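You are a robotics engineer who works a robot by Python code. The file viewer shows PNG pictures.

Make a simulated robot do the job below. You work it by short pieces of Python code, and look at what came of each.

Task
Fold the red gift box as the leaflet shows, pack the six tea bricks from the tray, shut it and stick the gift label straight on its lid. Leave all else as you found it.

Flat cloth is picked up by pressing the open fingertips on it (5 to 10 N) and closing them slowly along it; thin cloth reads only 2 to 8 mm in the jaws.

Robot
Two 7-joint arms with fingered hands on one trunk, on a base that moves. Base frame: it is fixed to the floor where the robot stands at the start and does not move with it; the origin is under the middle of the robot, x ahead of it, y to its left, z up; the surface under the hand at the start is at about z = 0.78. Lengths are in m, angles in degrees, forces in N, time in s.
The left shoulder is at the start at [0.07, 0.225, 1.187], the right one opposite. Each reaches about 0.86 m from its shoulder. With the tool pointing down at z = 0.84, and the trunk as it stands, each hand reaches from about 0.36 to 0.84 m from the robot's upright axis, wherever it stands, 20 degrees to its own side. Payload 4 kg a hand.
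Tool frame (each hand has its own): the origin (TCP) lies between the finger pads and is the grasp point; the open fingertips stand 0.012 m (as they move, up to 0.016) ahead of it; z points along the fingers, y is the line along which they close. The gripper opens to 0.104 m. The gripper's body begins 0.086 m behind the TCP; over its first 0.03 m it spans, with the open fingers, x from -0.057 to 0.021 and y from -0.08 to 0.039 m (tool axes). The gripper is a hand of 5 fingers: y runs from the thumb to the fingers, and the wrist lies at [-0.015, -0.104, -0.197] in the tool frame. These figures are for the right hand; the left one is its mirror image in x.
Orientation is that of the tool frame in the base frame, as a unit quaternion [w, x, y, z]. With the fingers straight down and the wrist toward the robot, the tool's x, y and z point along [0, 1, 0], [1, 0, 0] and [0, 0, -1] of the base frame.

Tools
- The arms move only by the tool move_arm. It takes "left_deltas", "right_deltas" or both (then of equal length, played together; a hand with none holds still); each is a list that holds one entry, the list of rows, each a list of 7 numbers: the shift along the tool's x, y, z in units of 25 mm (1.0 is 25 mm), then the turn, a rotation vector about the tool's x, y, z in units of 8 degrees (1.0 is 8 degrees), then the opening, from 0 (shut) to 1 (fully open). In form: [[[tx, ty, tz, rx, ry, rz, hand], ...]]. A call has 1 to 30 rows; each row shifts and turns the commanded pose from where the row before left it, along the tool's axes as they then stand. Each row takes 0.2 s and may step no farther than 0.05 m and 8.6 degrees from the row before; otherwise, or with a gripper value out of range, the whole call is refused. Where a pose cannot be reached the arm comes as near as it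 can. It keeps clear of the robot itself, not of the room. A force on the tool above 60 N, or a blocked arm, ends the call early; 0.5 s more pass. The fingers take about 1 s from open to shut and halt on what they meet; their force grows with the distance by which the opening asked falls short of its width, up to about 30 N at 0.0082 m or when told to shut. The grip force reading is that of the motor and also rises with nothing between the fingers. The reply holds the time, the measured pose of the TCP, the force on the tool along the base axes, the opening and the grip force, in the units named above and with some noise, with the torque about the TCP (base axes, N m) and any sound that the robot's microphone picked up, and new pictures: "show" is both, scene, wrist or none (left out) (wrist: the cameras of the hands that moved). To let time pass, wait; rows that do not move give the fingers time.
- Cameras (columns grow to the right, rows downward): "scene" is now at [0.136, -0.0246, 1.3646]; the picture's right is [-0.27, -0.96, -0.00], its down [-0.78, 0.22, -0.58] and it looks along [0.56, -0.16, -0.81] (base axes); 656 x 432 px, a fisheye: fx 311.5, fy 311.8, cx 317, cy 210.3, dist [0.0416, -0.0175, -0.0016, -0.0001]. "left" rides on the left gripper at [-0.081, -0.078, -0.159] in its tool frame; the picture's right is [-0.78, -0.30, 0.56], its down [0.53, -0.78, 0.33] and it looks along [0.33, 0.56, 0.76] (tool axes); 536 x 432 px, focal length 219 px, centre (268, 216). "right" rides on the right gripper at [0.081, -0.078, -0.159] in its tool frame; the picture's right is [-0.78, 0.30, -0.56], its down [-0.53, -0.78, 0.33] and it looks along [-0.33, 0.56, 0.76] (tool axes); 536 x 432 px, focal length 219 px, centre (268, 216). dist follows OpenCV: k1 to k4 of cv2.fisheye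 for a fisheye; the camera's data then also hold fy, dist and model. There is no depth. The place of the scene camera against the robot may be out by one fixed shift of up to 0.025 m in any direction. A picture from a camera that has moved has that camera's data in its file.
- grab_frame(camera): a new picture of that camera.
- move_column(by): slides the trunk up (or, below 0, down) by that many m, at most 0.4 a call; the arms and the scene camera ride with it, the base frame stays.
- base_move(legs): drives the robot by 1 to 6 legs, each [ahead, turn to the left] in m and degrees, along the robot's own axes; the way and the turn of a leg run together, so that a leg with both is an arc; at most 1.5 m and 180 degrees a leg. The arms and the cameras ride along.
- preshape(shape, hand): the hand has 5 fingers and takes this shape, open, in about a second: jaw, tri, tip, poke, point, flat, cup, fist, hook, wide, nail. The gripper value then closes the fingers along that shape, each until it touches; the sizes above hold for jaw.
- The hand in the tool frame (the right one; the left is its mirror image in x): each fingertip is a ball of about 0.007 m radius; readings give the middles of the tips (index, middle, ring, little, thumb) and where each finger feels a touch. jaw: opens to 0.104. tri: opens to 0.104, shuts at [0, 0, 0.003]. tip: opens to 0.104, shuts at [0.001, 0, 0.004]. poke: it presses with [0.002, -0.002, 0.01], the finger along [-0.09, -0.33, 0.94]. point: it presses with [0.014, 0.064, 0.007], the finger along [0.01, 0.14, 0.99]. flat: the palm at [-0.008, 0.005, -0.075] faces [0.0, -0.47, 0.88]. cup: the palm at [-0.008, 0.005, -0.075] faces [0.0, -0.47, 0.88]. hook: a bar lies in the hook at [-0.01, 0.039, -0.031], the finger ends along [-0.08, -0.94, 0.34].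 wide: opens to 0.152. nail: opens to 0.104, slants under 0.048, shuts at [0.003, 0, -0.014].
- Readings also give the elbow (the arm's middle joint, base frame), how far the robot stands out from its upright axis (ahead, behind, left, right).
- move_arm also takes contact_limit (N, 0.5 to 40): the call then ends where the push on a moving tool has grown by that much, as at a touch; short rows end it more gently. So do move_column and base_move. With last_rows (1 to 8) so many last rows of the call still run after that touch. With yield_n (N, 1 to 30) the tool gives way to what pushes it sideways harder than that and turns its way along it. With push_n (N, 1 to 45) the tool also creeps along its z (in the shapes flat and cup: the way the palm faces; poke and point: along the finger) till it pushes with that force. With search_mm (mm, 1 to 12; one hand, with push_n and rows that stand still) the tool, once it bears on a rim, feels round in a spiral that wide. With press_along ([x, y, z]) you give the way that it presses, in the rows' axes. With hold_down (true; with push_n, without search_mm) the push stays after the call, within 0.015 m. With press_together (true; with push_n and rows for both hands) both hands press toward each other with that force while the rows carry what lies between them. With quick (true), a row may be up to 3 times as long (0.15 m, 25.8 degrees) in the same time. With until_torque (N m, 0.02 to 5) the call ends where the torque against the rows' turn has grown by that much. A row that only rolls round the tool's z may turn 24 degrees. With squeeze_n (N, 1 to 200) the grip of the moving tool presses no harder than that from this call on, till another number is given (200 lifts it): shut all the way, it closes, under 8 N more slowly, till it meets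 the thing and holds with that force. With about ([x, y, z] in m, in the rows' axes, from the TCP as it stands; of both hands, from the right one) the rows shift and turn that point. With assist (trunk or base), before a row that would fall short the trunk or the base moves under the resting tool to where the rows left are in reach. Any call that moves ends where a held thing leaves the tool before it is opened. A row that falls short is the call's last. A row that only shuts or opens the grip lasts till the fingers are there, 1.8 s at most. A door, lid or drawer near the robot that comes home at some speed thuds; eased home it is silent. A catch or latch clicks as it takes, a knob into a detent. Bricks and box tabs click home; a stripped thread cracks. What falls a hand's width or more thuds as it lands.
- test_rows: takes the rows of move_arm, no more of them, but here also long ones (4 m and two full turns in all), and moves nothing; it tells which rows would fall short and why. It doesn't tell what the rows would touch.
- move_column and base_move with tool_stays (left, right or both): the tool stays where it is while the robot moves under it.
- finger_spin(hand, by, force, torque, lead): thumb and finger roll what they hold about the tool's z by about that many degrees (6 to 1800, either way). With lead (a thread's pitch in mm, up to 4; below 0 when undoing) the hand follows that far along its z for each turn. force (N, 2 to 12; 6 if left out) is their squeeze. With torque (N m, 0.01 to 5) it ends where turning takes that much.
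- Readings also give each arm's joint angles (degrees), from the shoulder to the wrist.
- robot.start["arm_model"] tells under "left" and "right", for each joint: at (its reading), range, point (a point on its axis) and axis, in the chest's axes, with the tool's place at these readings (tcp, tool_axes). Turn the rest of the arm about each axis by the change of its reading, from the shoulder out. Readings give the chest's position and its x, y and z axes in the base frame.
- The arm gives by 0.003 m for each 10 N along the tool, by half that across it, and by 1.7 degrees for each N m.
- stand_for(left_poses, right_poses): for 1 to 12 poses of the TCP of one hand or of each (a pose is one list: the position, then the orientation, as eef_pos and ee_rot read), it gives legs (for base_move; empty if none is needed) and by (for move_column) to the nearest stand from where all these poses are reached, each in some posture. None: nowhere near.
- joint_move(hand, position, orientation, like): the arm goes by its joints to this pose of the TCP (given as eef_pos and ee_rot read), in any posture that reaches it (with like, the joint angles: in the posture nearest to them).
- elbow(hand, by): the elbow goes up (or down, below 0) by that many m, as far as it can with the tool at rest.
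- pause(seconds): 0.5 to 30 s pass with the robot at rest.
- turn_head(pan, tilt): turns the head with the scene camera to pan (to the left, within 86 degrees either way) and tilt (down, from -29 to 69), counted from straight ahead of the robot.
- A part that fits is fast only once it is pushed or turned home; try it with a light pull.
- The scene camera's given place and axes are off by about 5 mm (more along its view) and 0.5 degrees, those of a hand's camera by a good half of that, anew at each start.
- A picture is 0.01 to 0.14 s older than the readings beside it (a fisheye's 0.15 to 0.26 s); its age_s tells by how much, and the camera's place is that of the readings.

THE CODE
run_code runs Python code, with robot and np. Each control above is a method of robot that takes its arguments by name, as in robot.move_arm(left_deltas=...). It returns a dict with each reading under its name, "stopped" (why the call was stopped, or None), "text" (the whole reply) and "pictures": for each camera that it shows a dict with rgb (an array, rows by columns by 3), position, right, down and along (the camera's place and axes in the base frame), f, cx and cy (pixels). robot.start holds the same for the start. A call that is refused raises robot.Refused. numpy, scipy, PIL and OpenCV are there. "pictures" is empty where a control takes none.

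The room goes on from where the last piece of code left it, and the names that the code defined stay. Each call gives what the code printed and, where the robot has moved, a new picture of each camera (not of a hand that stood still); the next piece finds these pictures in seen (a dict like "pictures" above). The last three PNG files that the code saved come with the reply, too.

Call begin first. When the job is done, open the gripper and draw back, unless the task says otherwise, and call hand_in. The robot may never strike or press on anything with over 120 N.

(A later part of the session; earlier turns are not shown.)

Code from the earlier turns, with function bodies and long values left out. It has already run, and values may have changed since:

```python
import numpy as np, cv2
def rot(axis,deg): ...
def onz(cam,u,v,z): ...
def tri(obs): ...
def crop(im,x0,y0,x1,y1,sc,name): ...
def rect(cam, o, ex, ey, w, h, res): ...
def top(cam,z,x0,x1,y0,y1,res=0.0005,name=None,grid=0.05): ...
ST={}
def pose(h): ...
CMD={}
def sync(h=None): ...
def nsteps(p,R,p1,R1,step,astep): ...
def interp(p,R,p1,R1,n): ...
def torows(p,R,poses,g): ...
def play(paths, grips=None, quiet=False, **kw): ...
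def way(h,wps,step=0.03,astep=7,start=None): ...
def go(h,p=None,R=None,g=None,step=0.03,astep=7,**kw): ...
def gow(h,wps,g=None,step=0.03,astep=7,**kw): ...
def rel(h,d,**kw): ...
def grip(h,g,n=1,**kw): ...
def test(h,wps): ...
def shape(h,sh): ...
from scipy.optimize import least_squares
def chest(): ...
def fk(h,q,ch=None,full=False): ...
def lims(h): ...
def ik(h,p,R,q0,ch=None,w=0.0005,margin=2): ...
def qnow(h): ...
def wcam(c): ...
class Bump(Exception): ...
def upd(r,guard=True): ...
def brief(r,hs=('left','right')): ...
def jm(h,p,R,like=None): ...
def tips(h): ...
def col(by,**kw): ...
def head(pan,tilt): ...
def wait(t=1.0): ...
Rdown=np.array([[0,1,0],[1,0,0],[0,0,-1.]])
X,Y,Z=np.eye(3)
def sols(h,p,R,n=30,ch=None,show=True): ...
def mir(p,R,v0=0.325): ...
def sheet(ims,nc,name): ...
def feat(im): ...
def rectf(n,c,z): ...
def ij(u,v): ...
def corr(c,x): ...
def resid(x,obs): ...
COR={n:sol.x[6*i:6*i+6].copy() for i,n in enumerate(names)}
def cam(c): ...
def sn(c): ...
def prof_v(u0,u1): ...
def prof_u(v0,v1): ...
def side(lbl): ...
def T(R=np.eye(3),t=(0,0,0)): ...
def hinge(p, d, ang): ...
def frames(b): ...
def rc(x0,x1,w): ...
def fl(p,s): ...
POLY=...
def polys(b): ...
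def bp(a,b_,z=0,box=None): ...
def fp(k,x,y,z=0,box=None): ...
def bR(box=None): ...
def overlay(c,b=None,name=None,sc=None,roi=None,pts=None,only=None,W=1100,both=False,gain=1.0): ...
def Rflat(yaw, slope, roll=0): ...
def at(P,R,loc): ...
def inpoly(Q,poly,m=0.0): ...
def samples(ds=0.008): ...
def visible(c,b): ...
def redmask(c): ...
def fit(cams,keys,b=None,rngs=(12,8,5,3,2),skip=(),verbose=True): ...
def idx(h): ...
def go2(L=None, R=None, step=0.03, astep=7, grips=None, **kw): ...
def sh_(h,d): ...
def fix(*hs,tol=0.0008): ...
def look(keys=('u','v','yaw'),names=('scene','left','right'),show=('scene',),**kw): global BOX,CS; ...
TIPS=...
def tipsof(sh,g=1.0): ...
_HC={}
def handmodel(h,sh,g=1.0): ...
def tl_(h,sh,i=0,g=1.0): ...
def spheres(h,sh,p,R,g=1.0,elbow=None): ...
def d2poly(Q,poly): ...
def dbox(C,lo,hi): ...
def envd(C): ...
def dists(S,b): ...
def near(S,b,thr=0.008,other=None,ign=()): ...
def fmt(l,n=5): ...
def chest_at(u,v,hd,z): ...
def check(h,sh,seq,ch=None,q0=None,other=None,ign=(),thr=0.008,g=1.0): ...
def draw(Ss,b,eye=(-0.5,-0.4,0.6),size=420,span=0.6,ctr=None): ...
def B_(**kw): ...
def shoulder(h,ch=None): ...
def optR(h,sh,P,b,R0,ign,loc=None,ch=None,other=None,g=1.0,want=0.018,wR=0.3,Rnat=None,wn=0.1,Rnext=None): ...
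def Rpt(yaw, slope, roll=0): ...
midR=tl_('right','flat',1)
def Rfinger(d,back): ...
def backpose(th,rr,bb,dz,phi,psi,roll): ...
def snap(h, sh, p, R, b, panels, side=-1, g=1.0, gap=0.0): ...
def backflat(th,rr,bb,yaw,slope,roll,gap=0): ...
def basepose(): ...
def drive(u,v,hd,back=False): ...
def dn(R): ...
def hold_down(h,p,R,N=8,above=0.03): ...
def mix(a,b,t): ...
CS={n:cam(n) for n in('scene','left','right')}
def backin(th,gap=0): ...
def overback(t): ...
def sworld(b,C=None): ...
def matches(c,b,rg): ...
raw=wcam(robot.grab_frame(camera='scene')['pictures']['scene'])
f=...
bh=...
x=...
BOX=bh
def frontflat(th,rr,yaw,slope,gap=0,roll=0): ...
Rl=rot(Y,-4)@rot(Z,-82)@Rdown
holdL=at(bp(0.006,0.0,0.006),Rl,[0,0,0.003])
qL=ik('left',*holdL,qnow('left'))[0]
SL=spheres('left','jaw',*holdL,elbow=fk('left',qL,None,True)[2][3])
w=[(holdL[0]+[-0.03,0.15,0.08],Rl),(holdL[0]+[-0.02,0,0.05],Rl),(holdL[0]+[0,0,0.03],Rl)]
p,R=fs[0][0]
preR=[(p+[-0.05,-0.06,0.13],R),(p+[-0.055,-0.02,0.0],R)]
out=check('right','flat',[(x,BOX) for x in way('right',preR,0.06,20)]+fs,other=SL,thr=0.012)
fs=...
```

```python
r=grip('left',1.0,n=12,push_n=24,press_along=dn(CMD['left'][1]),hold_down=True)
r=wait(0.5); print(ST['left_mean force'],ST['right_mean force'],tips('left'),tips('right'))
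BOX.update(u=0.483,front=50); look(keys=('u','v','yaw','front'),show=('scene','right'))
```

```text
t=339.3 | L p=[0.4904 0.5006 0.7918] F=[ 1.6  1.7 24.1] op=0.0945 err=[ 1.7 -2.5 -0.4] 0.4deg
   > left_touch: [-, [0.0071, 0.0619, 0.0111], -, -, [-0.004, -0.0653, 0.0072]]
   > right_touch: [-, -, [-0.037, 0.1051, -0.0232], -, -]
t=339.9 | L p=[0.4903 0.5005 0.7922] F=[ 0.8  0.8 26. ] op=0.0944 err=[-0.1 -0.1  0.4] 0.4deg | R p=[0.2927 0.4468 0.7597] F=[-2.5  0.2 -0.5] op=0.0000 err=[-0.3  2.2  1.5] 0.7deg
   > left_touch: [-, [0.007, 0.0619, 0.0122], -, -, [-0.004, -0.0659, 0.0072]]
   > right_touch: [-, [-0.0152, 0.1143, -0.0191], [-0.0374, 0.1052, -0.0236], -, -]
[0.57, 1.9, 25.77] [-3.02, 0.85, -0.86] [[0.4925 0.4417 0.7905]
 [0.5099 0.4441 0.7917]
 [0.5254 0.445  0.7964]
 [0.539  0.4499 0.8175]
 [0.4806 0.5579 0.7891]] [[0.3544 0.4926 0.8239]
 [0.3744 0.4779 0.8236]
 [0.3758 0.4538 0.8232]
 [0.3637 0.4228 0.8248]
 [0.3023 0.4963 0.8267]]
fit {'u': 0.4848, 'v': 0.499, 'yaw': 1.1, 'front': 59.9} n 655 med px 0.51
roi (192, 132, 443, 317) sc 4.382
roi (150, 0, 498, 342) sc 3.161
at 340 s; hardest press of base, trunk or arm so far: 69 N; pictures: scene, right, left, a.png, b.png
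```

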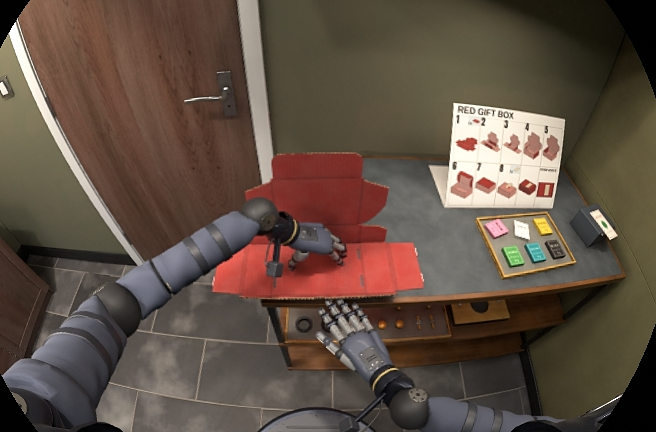

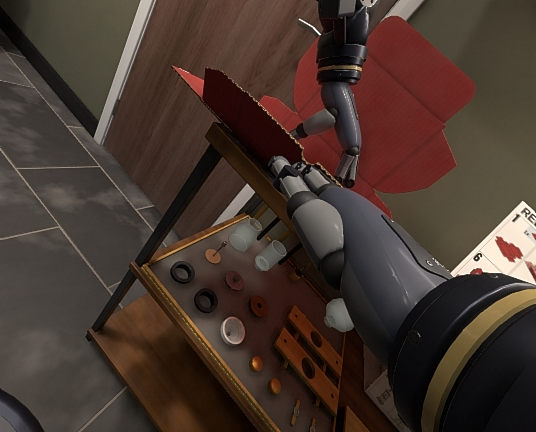

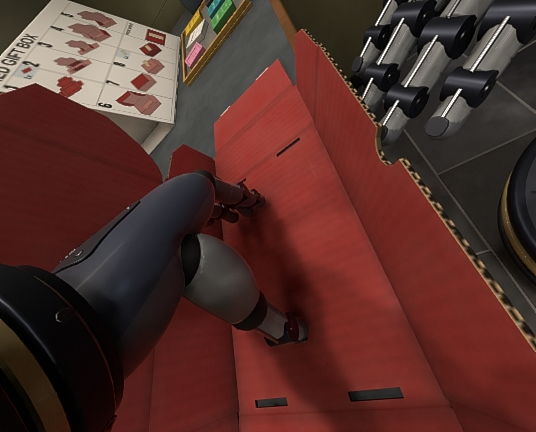

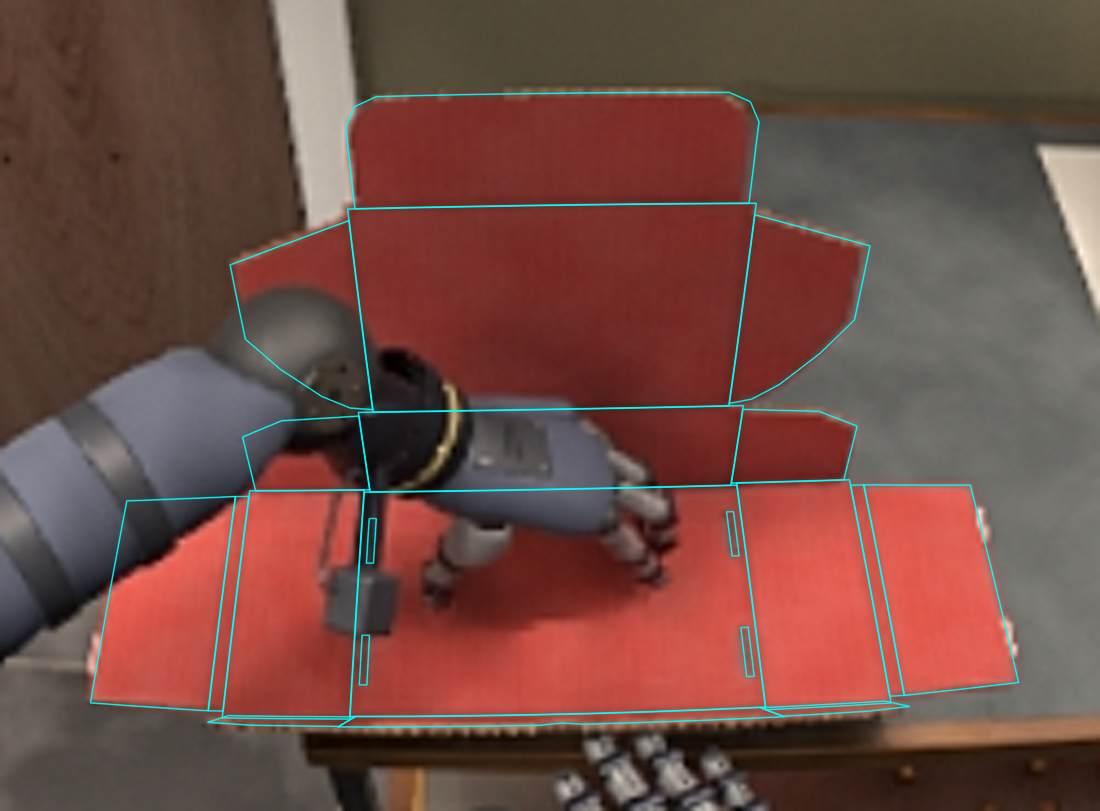

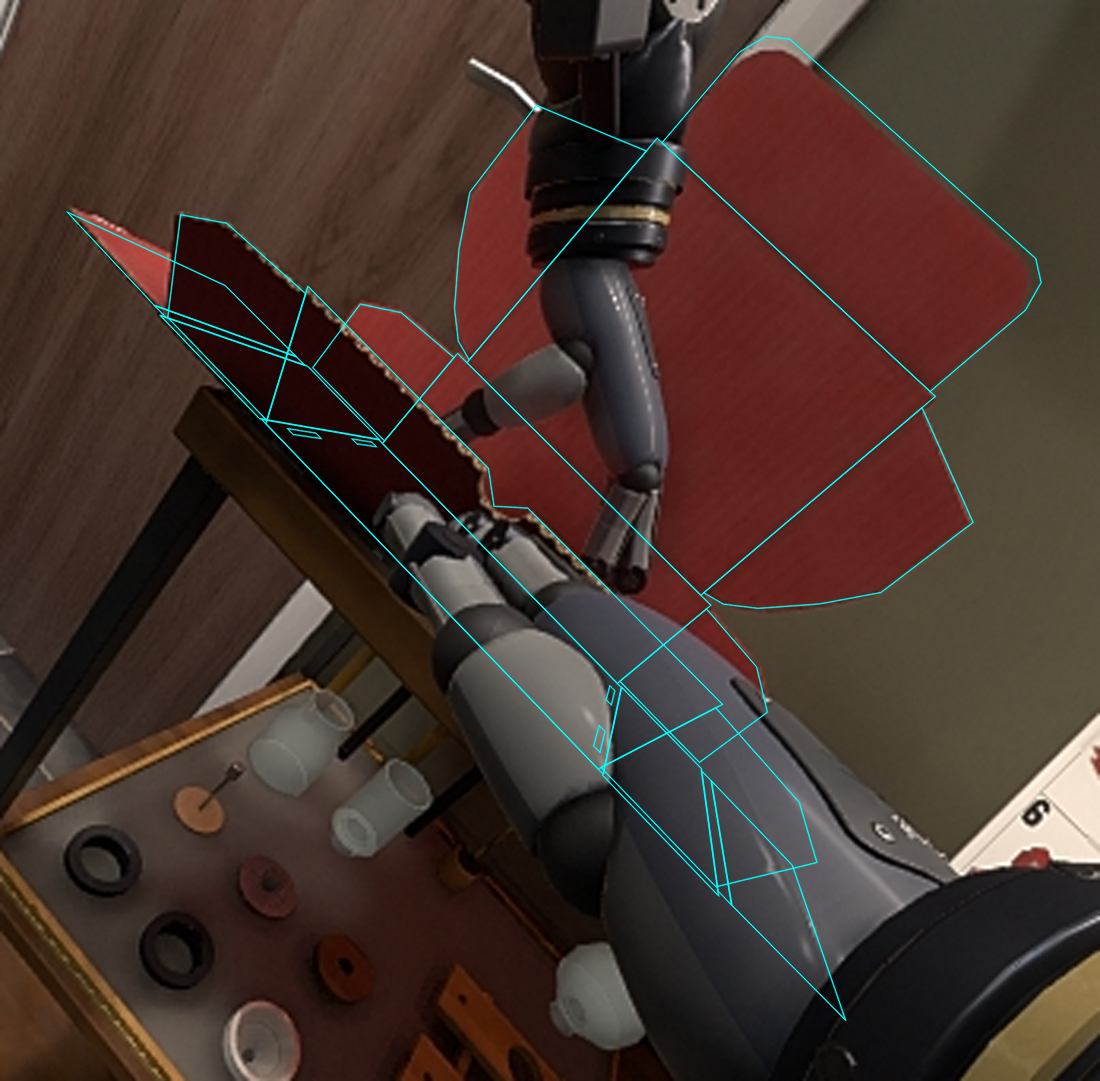

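```python
print(ST['right_fingertips'])
TIPS['flat']=[list(x) for x in ST['right_fingertips']]; _HC.clear(); midR=tl_('right','flat',1); midL=tl_('left','flat',1)
import io,contextlib
def quietly(f,*a,**k):
    with contextlib.redirect_stdout(io.StringIO()): return f(*a,**k)
def fpose(th): return quietly(frontflat,th,0.05,28,np.interp(th,[55,70,90,105,118,130,142],[3,6,10,15,20,25,30]))[0]
def overfront(th,back=68):
    gow('right',[fpose(t) for t in np.arange(75,th-2,10)]+[fpose(th)],step=0.006,astep=3,quiet=True)
    r=grip('right',1.0,n=3); print(ST['right_mean force'])
    BOX.update(front=th-3); look(keys=('u','v','yaw','front'),show=())
    gow('right',[fpose(t) for t in np.arange(th-10,back,-10)]+[fpose(back)],step=0.008,astep=4,quiet=True); wait(1)
    BOX.update(front=th-34); look(keys=('u','v','yaw','front'),show=('scene','left'))
overfront(116)
```

```text
[[0.0118, 0.0963, -0.0249], [-0.0106, 0.1059, -0.02], [-0.0325, 0.0967, -0.024], [-0.0543, 0.0748, -0.0364], [0.0394, 0.0575, -0.0466]]
t=346.5 | R p=[0.3316 0.4335 0.797 ] F=[-1.4 -0.8  1.4] op=0.0000 err=[-0.8 -1.   1.3] 0.4deg
   > left_touch: [-, [0.0074, 0.0624, 0.0111], -, -, [-0.0058, -0.0646, 0.0071]]
   > right_touch: [-, [-0.0141, 0.1142, -0.0182], [-0.039, 0.1078, -0.0259], -, -]
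[-3.08, 0.46, 0.48]
fit {'u': 0.4843, 'v': 0.4999, 'yaw': 1.1, 'front': 116.4} n 612 med px 0.49
t=352.2 | L p=[0.4905 0.5004 0.7922] F=[ 0.3  2.5 24.2] op=0.0942 err=[ 0.2 -0.3  0.4] 0.4deg | R p=[0.301  0.4414 0.7672] F=[ 0.2  1.  -0.3] op=0.0000 err=[0.8 1.4 1.1] 0.6deg
   > left_touch: [-, [0.0072, 0.0616, 0.0122], -, -, [-0.0049, -0.0651, 0.0071]]
fit {'u': 0.4859, 'v': 0.4989, 'yaw': 1.1, 'front': 84.3} n 657 med px 0.51
roi (192, 132, 443, 315) sc 4.382
roi (0, 0, 536, 432) sc 2.052
at 352 s; hardest press of base, trunk or arm so far: 69 N; pictures: scene, right, a.png, b.png
```

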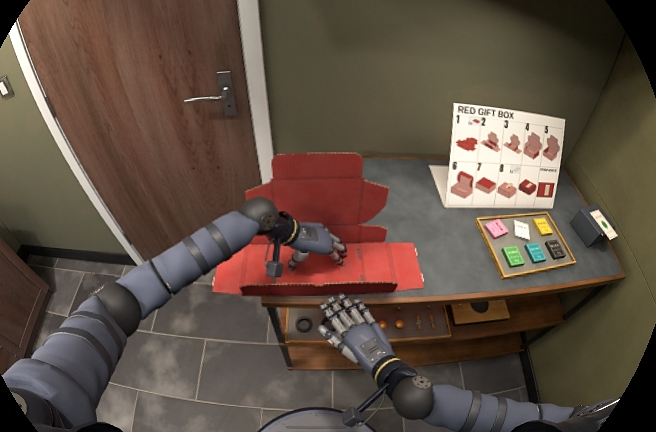

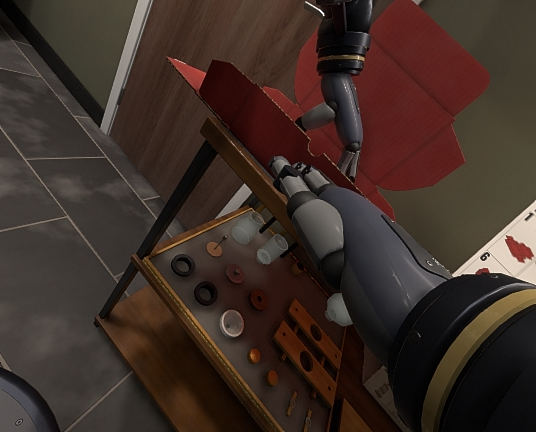

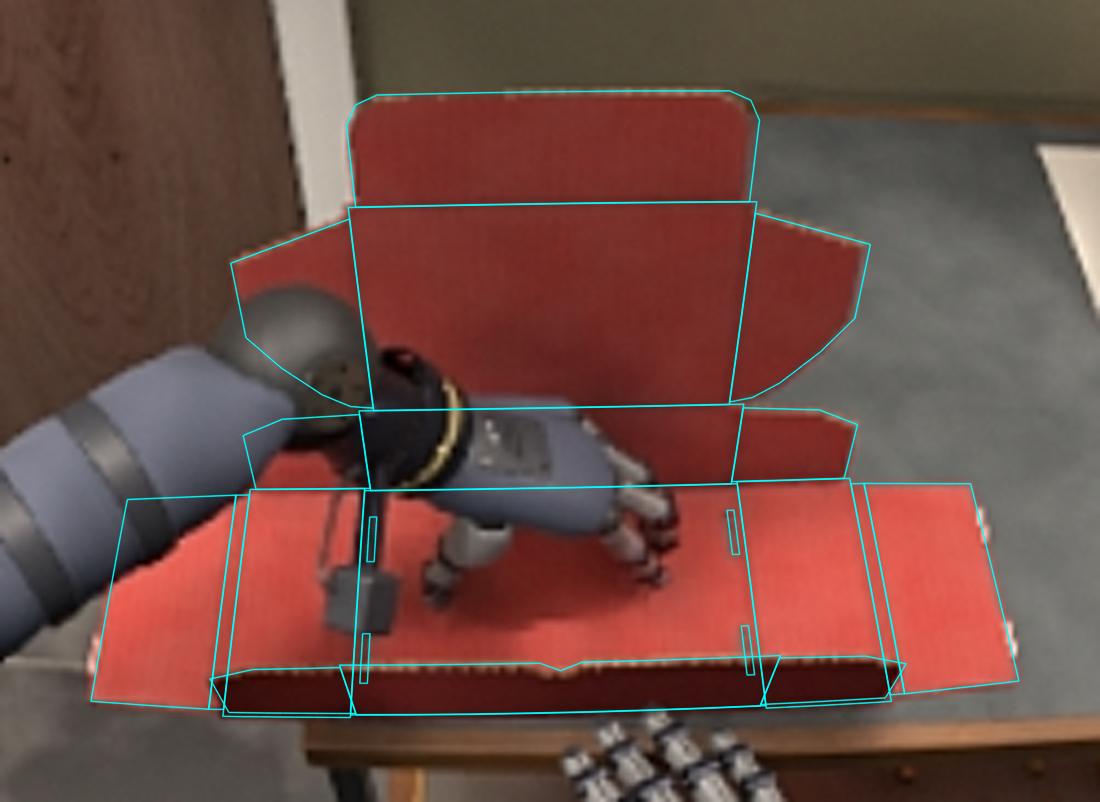

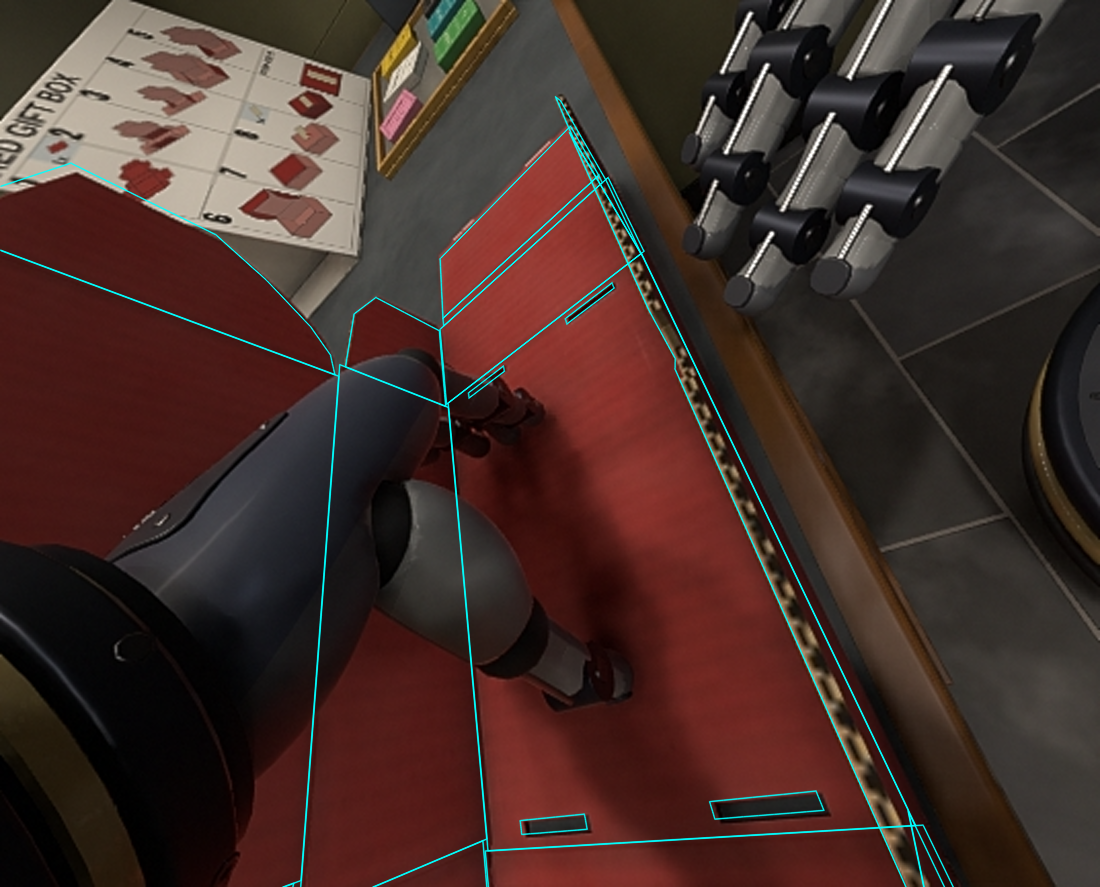

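```python
BOX.update(u=0.4848)
overfront(119)
```

```text
t=357.6 | R p=[0.3339 0.4346 0.7958] F=[-4.1 -0.8 -1.1] op=0.0000 err=[-0.5  0.5 -1.2] 0.5deg
   > left_touch: [-, [0.0068, 0.0621, 0.0109], -, -, [-0.0053, -0.0642, 0.007]]
   > right_touch: [-, -, [-0.0367, 0.1037, -0.0218], -, -]
[-3.36, 0.8, -0.34]
fit {'u': 0.4844, 'v': 0.4993, 'yaw': 1.3, 'front': 121.7} n 605 med px 0.49
t=362.9 | L p=[0.4906 0.5002 0.7919] F=[ 0.8  1.4 25.6] op=0.0943 err=[ 0.2 -0.5  0.1] 0.3deg | R p=[0.3014 0.439  0.7656] F=[-0.  -0.3  0.9] op=0.0000 err=[ 1.   0.1 -0.5] 0.3deg
   > left_touch: [-, [0.0072, 0.0617, 0.0111], -, -, [-0.005, -0.0658, 0.0073]]
fit {'u': 0.4849, 'v': 0.4977, 'yaw': 1.5, 'front': 84.0} n 655 med px 0.55
roi (192, 132, 444, 315) sc 4.365
roi (0, 0, 536, 432) sc 2.052
at 363 s; hardest press of base, trunk or arm so far: 69 N; pictures: scene, a.png, b.png
```

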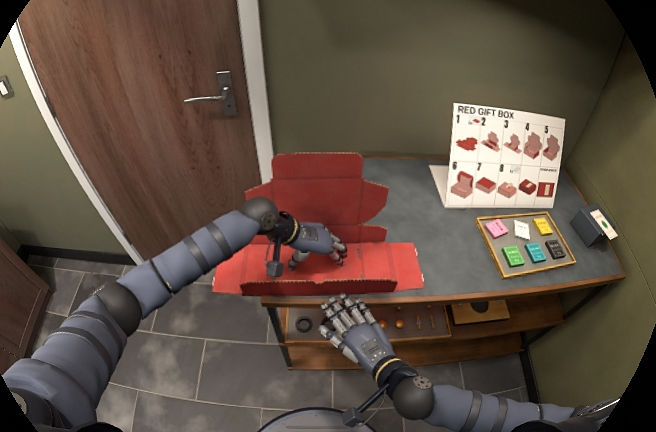

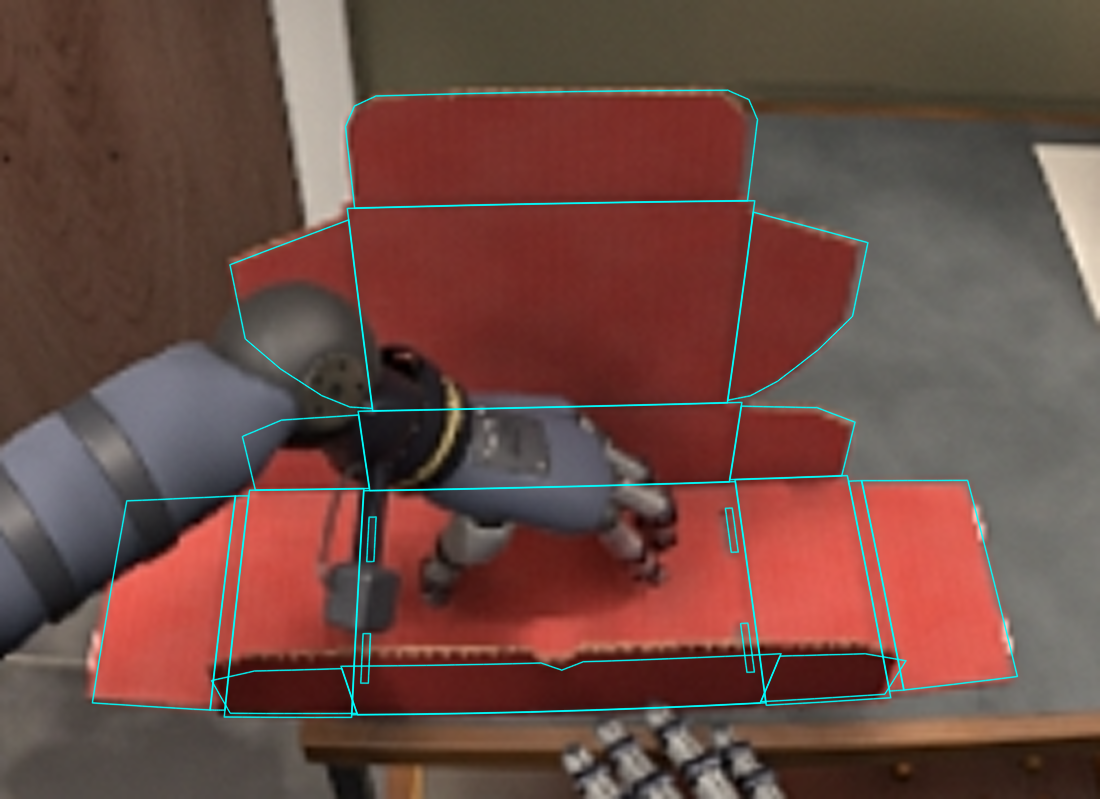

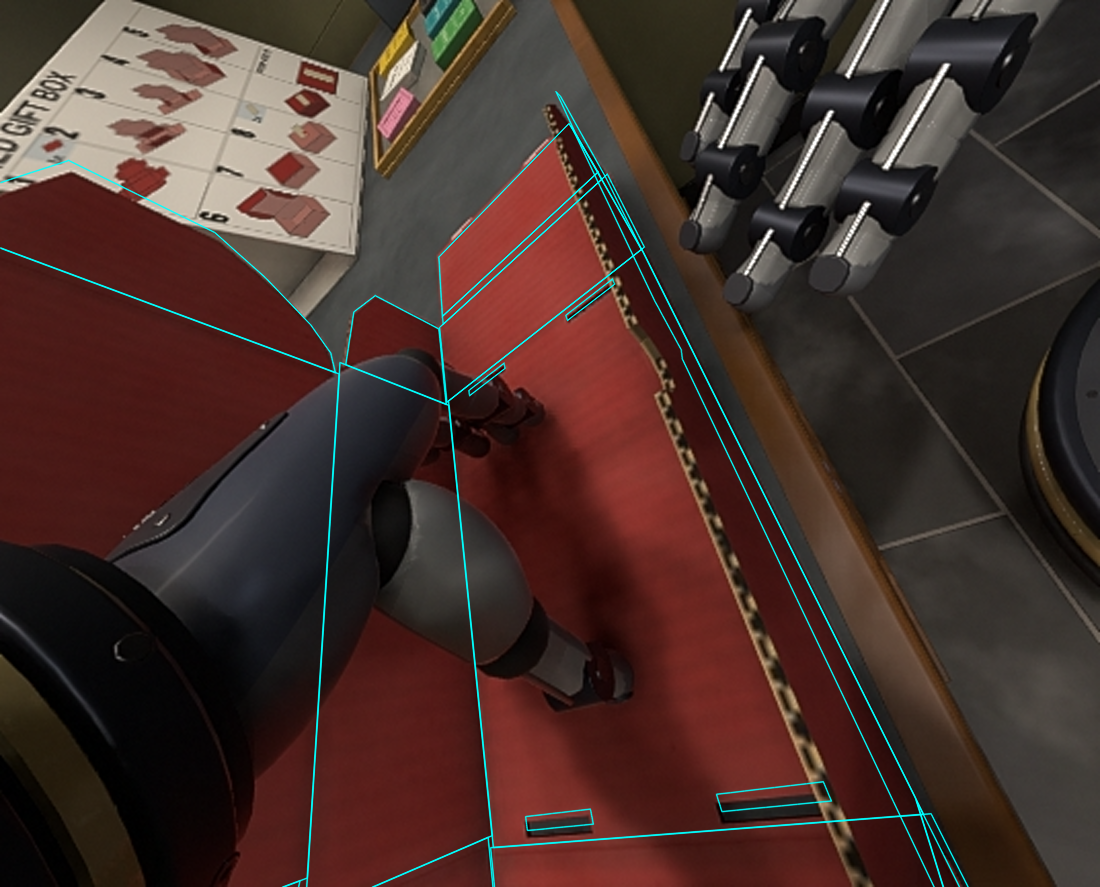

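```python
BOX.update(u=0.4848,v=0.4995,yaw=1.1)
for th in(88,91,94): b=fit(list(CS.values()),['front'],B_(front=th),rngs=(4,2,2))
for n in CS: fit([CS[n]],['front'],B_(front=91),rngs=(4,2,2))
BOX['front']=91
overlay(CS['left'],name='a.png',only=['front','earF']); overlay(CS['right'],name='b.png',only=['front','earF','side'],roi=(150,30,400,230),gain=1.5);
```

```text
fit {'front': 90.6} n 653 med px 0.50
fit {'front': 91.6} n 671 med px 0.50
fit {'front': 94.2} n 675 med px 0.50
fit {'front': 90.1} n 320 med px 0.26
fit {'front': 91.7} n 183 med px 0.75
fit {'front': 87.2} n 163 med px 0.75
roi (0, 0, 536, 432) sc 2.052
roi (150, 30, 400, 230) sc 4.400
at 363 s; hardest press of base, trunk or arm so far: 69 N; pictures: a.png, b.png
```

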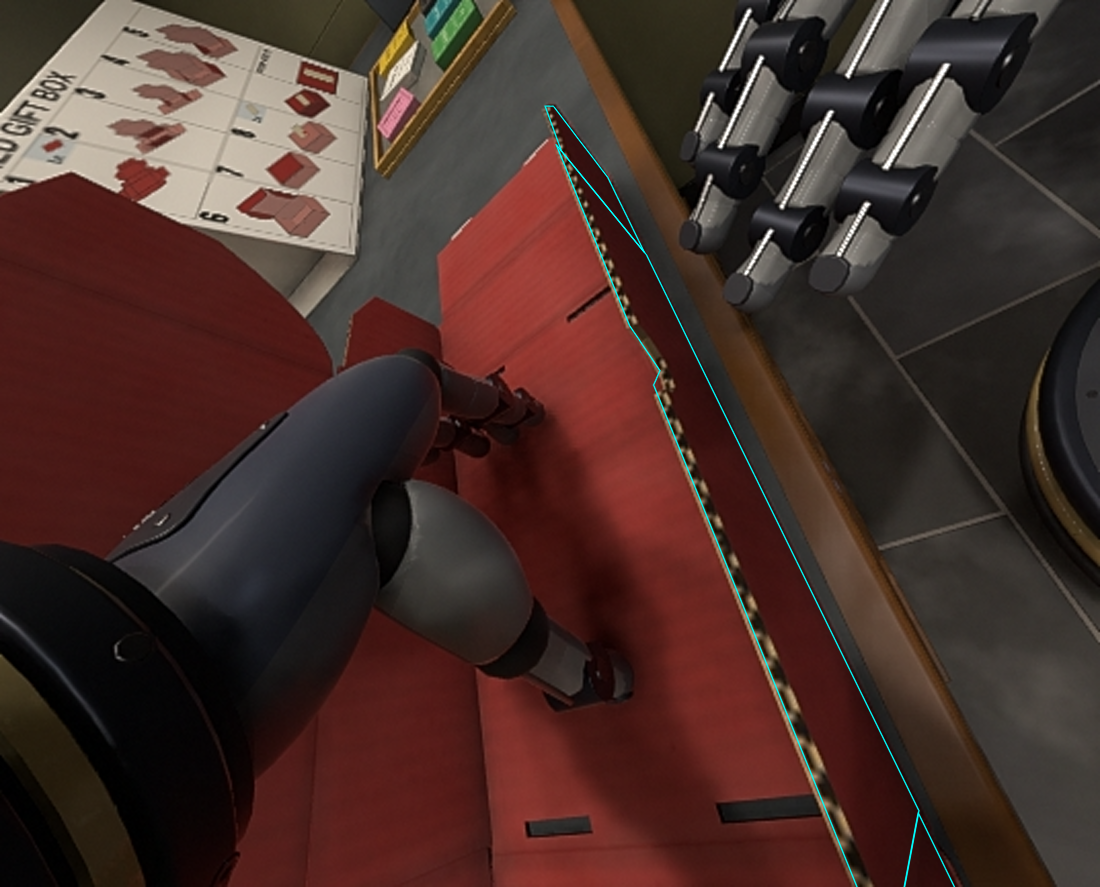

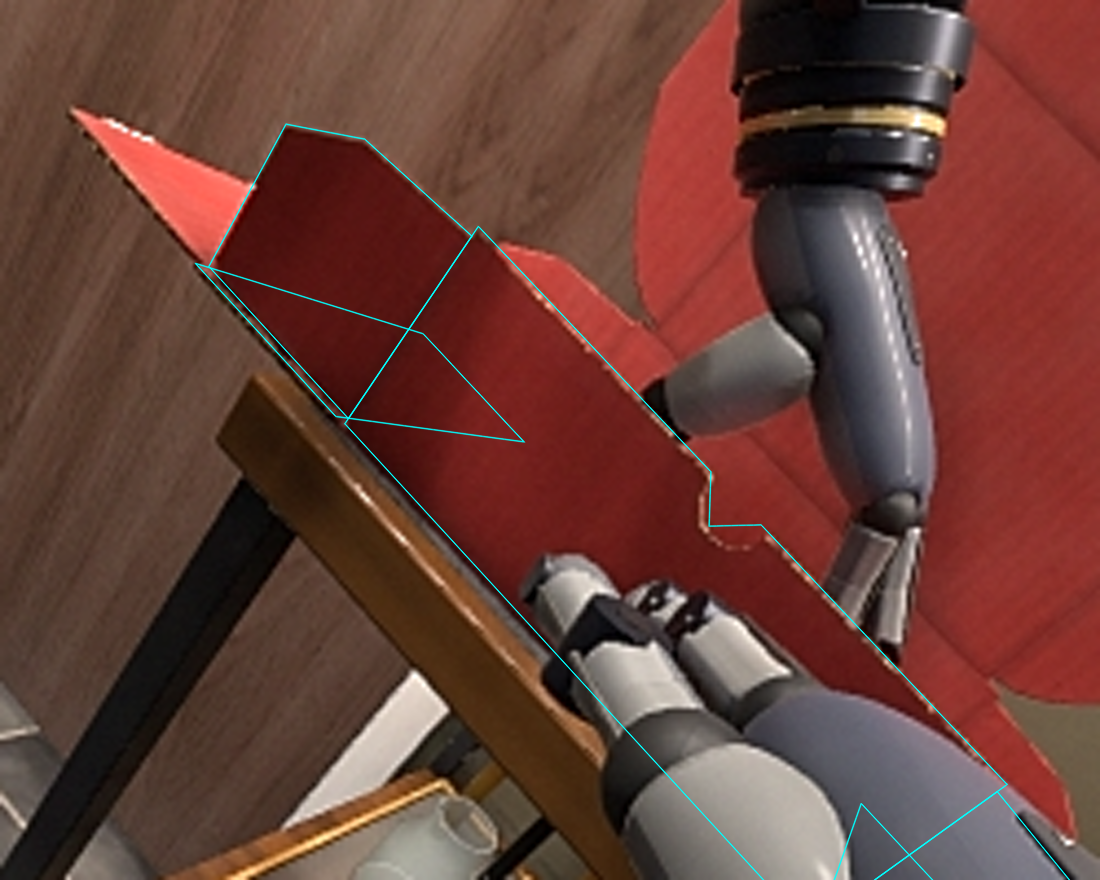

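```python
BOX['front']=90
gow('right',[(CMD['right'][0]+[-0.03,-0.06,0.06],CMD['right'][1]),([0.36,0.22,0.88],Rpt(60,45))])
shape('right','point')
rel('left',[0,0,0.012],step=0.006); grip('left',0.5)
Rl=rot(Y,-4)@rot(Z,-82)@Rdown
holdL=at(bp(-0.004,0.012,0.006),Rl,[0,0,0.003])
sync('left'); hold_down('left',*holdL,N=12,above=0.015)
SL=spheres('left','jaw',*pose('left'),g=0.5,elbow=ST['left_elbow'])
print(fmt(near(SL,B_(earFR=125,earBR=125),0.025),12))
def earpose(h,k,th,yaw,slope,roll=0,rr=0.052,hz=0.033,gap=0):
    b=B_(**{k:th}); sgn=np.sign(POLY[k][0][1]); R=rot(Z,BOX['yaw'])@Rpt(yaw,slope,roll); P=fp(k,rr,sgn*hz,-0.011,b)
    ps,info=snap(h,'point',*at(P,R,tl_(h,'point')),b,[k],gap=gap); print(k,th,info[1:],round(info[0],3))
    return ps,b
eF=[earpose('right','earFR',*a) for a in [(0,50,45,0,0.052,0.033,0.008),(0,50,45),(25,55,45),(50,62,45),(75,70,45),(100,75,45),(125,80,45)]]
eB=[earpose('right','earBR',*a) for a in [(0,95,40,0,0.055,0.03,0.008),(0,95,40,0,0.055,0.03),(25,92,40),(50,85,42),(75,80,45),(100,80,45),(125,80,45)]]
check('right','point',eF+eB,other=SL,thr=0.012,ign=[('ear','index3'),('ear','index2')]);
```

```text
t=368.0 | R p=[0.3592 0.2206 0.8795] F=[-0.  -0.3 -0.6] op=0.0000 err=[-0.8  0.6 -0.5] 0.2deg
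   > left_touch: [-, [0.0076, 0.0624, 0.0113], -, -, [-0.0051, -0.0647, 0.0071]]
t=369.0 | R p=[0.3593 0.2205 0.8796] F=[0.2 0.5 0.5] op=0.0000 err=[-0.7  0.5 -0.4] 0.2deg
   > left_touch: [-, [0.0069, 0.062, 0.0119], -, -, [-0.0041, -0.065, 0.0071]]
t=369.9 | L p=[0.4884 0.5026 0.7922] F=[-0.  -0.3  6.6] op=0.0931 err=[ -2.    2.  -11.6] 0.3deg
   > left_touch: [-, [0.0063, 0.0621, 0.012], -, -, [-0.0063, -0.0619, 0.0081]]
t=370.6 | L p=[0.4881 0.5038 0.7947] F=[-0.3  0.7  9.5] op=0.0702 err=[-2.3  3.1 -9.1] 0.9deg
   > left_touch: [[-0.0086, 0.046, 0.0112], -, -, -, [-0.0028, -0.0482, 0.0105]]
t=371.7 STOP: stopped in row 1 (left hand): the held thing left the tool; the commanded pose is now the measured one | L p=[0.4788 0.5106 0.8005] F=[ 0.6 -0.4 -0.6] op=0.0505 err=[-1.6 -0.8 -6. ] 0.1deg
t=375.0 | L p=[0.4819 0.5107 0.7945] F=[-1.3  1.6 12.7] op=0.0516 err=[ 1.5 -0.7 -5. ] 0.2deg
   > left_touch: [[-0.0106, 0.0343, 0.0123], -, -, -, [-0.0041, -0.0376, 0.0118]]
base/index3:1 base/thumb3:2 base/middle3:2 table/index3:3 table/thumb3:4 table/middle3:5 base/ring3:7 table/ring3:10 base/index2:14 base/middle2:15 table/index2:17 table/middle2:17
earFR 0 ('earFR', 'index3', array([ 0.052, -0.033])) 0.002
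earFR 0 ('earFR', 'index3', array([ 0.052, -0.033])) 0.002
earFR 25 ('earFR', 'index3', array([ 0.052, -0.033])) 0.001
earFR 50 ('earFR', 'index3', array([ 0.052, -0.033])) 0.001
earFR 75 ('earFR', 'index3', array([ 0.052, -0.033])) 0.001
earFR 100 ('earFR', 'index3', array([ 0.052, -0.033])) 0.002
earFR 125 ('earFR', 'index3', array([ 0.052, -0.033])) 0.001
earBR 0 ('earBR', 'index3', array([0.055, 0.03 ])) 0.001
earBR 0 ('earBR', 'index3', array([0.055, 0.03 ])) 0.001
earBR 25 ('earBR', 'index3', array([0.052, 0.033])) 0.001
earBR 50 ('earBR', 'index3', array([0.052, 0.033])) 0.001
earBR 75 ('earBR', 'index3', array([0.052, 0.033])) 0.001
earBR 100 ('earBR', 'index3', array([0.052, 0.033])) 0.001
earBR 125 ('earBR', 'index3', array([0.052, 0.033])) 0.002
0 ik 0mm [  6  66 -47 108 -48  11  93] | 
1 ik 0mm [  8  66 -49 107 -49  11  94] | 
2 ik 0mm [ 15  62 -51 100 -50  21  95] | 
3 ik 0mm [ 23  57 -52  91 -52  32  94] | 
4 ik 0mm [ 30  51 -54  82 -53  43  92] | 
5 ik 0mm [ 34  47 -56  78 -55  48  91] | 
6 ik 0mm [ 37  43 -58  75 -56  51  90] | 
7 ik 30mm [ 61  17 -64   7 -49  86  58] | 
8 ik 27mm [ 60  18 -64   7 -49  87  57] | 
9 ik 13mm [ 59  18 -65   7 -46  89  58] | 
10 ik 9mm [ 58  17 -62   4 -47  90  60] | 
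11 ik 27mm [ 58  16 -56   4 -53  90  63] | 
12 ik 32mm [ 57  14 -52   4 -57  89  64] | 
13 ik 32mm [ 57  12 -48   4 -61  88  65] |
at 375 s; hardest press of base, trunk or arm so far: 69 N; pictures: scene, right, left
```

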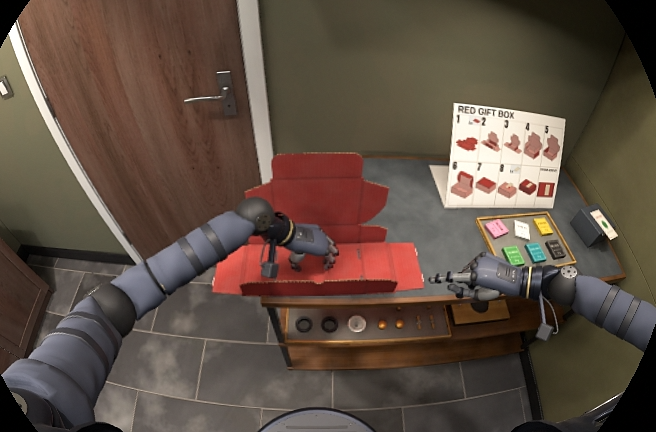

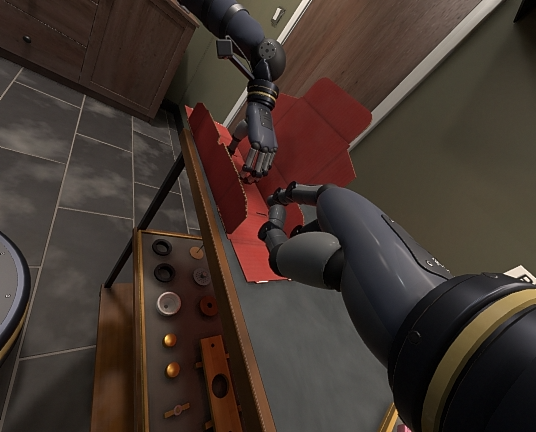

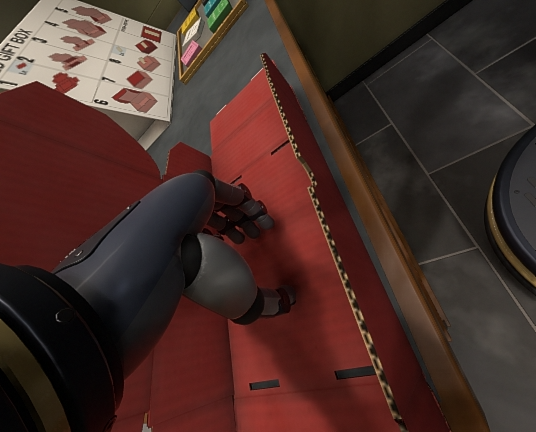

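```python
r=upd(robot.base_move(legs=[[0.085,0]],tool_stays='both')); sync(); brief(r); print(basepose())
head(0,53)
look(keys=('u','v','yaw'),show=(),rngs=(5,3,2))
def earpath(h,k,sched,th0,th1,**kw):
    ths=list(np.arange(th0,th1,12*np.sign(th1-th0)))+[th1]; s_=np.array(sched,float)
    return [quietly(earpose,h,k,t,np.interp(t,s_[:,0],s_[:,1]),np.interp(t,s_[:,0],s_[:,2]),**kw)[0] for t in ths]
sF=[(0,50,45),(25,55,45),(50,62,45),(75,70,45),(100,75,45),(125,80,45)]
st=quietly(earpose,'right','earFR',0,50,45,gap=0.012)[0]
t=test('right',[st]+earpath('right','earFR',sF,0,120))
check('right','point',[(x,BOX) for x in way('right',[st],0.04)],thr=0.015)
if 'every row is in reach' in t['text']:
    go('right',*st); fix('right')
    gow('right',earpath('right','earFR',sF,0,118),step=0.008,astep=4)
    r=grip('right',1.0,n=3); print(ST['right_mean force'])
    BOX['earFR']=116; look(keys=('earFR',),show=('left',))
    gow('right',earpath('right','earFR',sF,106,62),step=0.008,astep=4); 
    BOX['earFR']=87; look(keys=('earFR',),show=('left','scene','right'))
```

```text
t=378.4 | L p=[0.483  0.5099 0.7953] F=[-1.8  0.1 11.6] op=0.0511 err=[0. 0. 0.] 0.0deg | R p=[0.3632 0.2208 0.8788] F=[-0.9  0.5  0. ] op=0.0000 err=[0. 0. 0.] 0.0deg
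   > left_touch: [[-0.009, 0.0351, 0.012], -, -, -, [-0.0046, -0.038, 0.0124]]
(np.float64(0.04297549602093334), np.float64(0.5008122569803526), 0.3000000000000007)
fit {'u': 0.4857, 'v': 0.4985, 'yaw': 1.0} n 832 med px 0.49
every row is in reach
right fingertips at the last pose, as now bent (base frame): [[0.552, 0.28, 0.816], [0.536, 0.191, 0.838], [0.549, 0.18, 0.843], [0.559, 0.173, 0.846], [0.531, 0.245, 0.827]]
0 ik 0mm [-13  92 -43 121  25  20  23] | 
1 ik 0mm [-14  83 -42 120  26  13  19] | 
2 ik 0mm [-16  74 -40 118  25   7  15] | earFR/index3:12 earFR/index2:14
t=381.4 | R p=[0.3681 0.2842 0.7889] F=[0.5 0.1 0.3] op=0.0000 err=[-2.4 -2.4  0. ] 0.2deg
   > left_touch: [[-0.0107, 0.0358, 0.0121], -, -, -, [-0.0041, -0.0376, 0.0116]]
t=381.9 | R p=[0.3706 0.2876 0.7886] F=[-0.6  0.9 -0.1] op=0.0000 err=[ 0.1  1.1 -0.3] 0.5deg
   > left_touch: [[-0.0097, 0.0341, 0.0121], -, -, -, [-0.004, -0.0384, 0.0124]]
t=386.8 | R p=[0.4691 0.3513 0.7913] F=[-0.2 -1.1  0.1] op=0.0000 err=[-0.6  0.9  2.4] 0.4deg
   > left_touch: [[-0.0092, 0.035, 0.0118], -, -, -, [-0.0031, -0.0385, 0.0119]]
   > right_touch: [[0.0181, 0.0681, 0.0051], -, -, -, -]
t=387.8 | R p=[0.4692 0.3516 0.7916] F=[ 0.6 -1.  -0.6] op=0.0000 err=[-0.5  1.2  2.7] 0.3deg
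   > left_touch: [-, -, -, -, [-0.0039, -0.0383, 0.0123]]
   > right_touch: [[0.0191, 0.0683, 0.0056], -, -, -, -]
[-0.15, -0.41, 0.18]
fit {'earFR': 122.4} n 786 med px 0.75
roi (0, 0, 536, 432) sc 2.052
t=390.3 | R p=[0.4504 0.3026 0.7912] F=[-0.2  0.6 -0.1] op=0.0000 err=[1.8 0.5 2.3] 0.4deg
   > left_touch: [[-0.0103, 0.034, 0.0112], -, -, -, [-0.0036, -0.0376, 0.0111]]
fit {'earFR': 84.0} n 811 med px 0.65
roi (0, 0, 536, 432) sc 2.052
roi (186, 129, 450, 319) sc 4.167
roi (174, 8, 493, 346) sc 3.254
at 390 s; hardest press of base, trunk or arm so far: 69 N; pictures: scene, right, a.png, b.png, c.png
```

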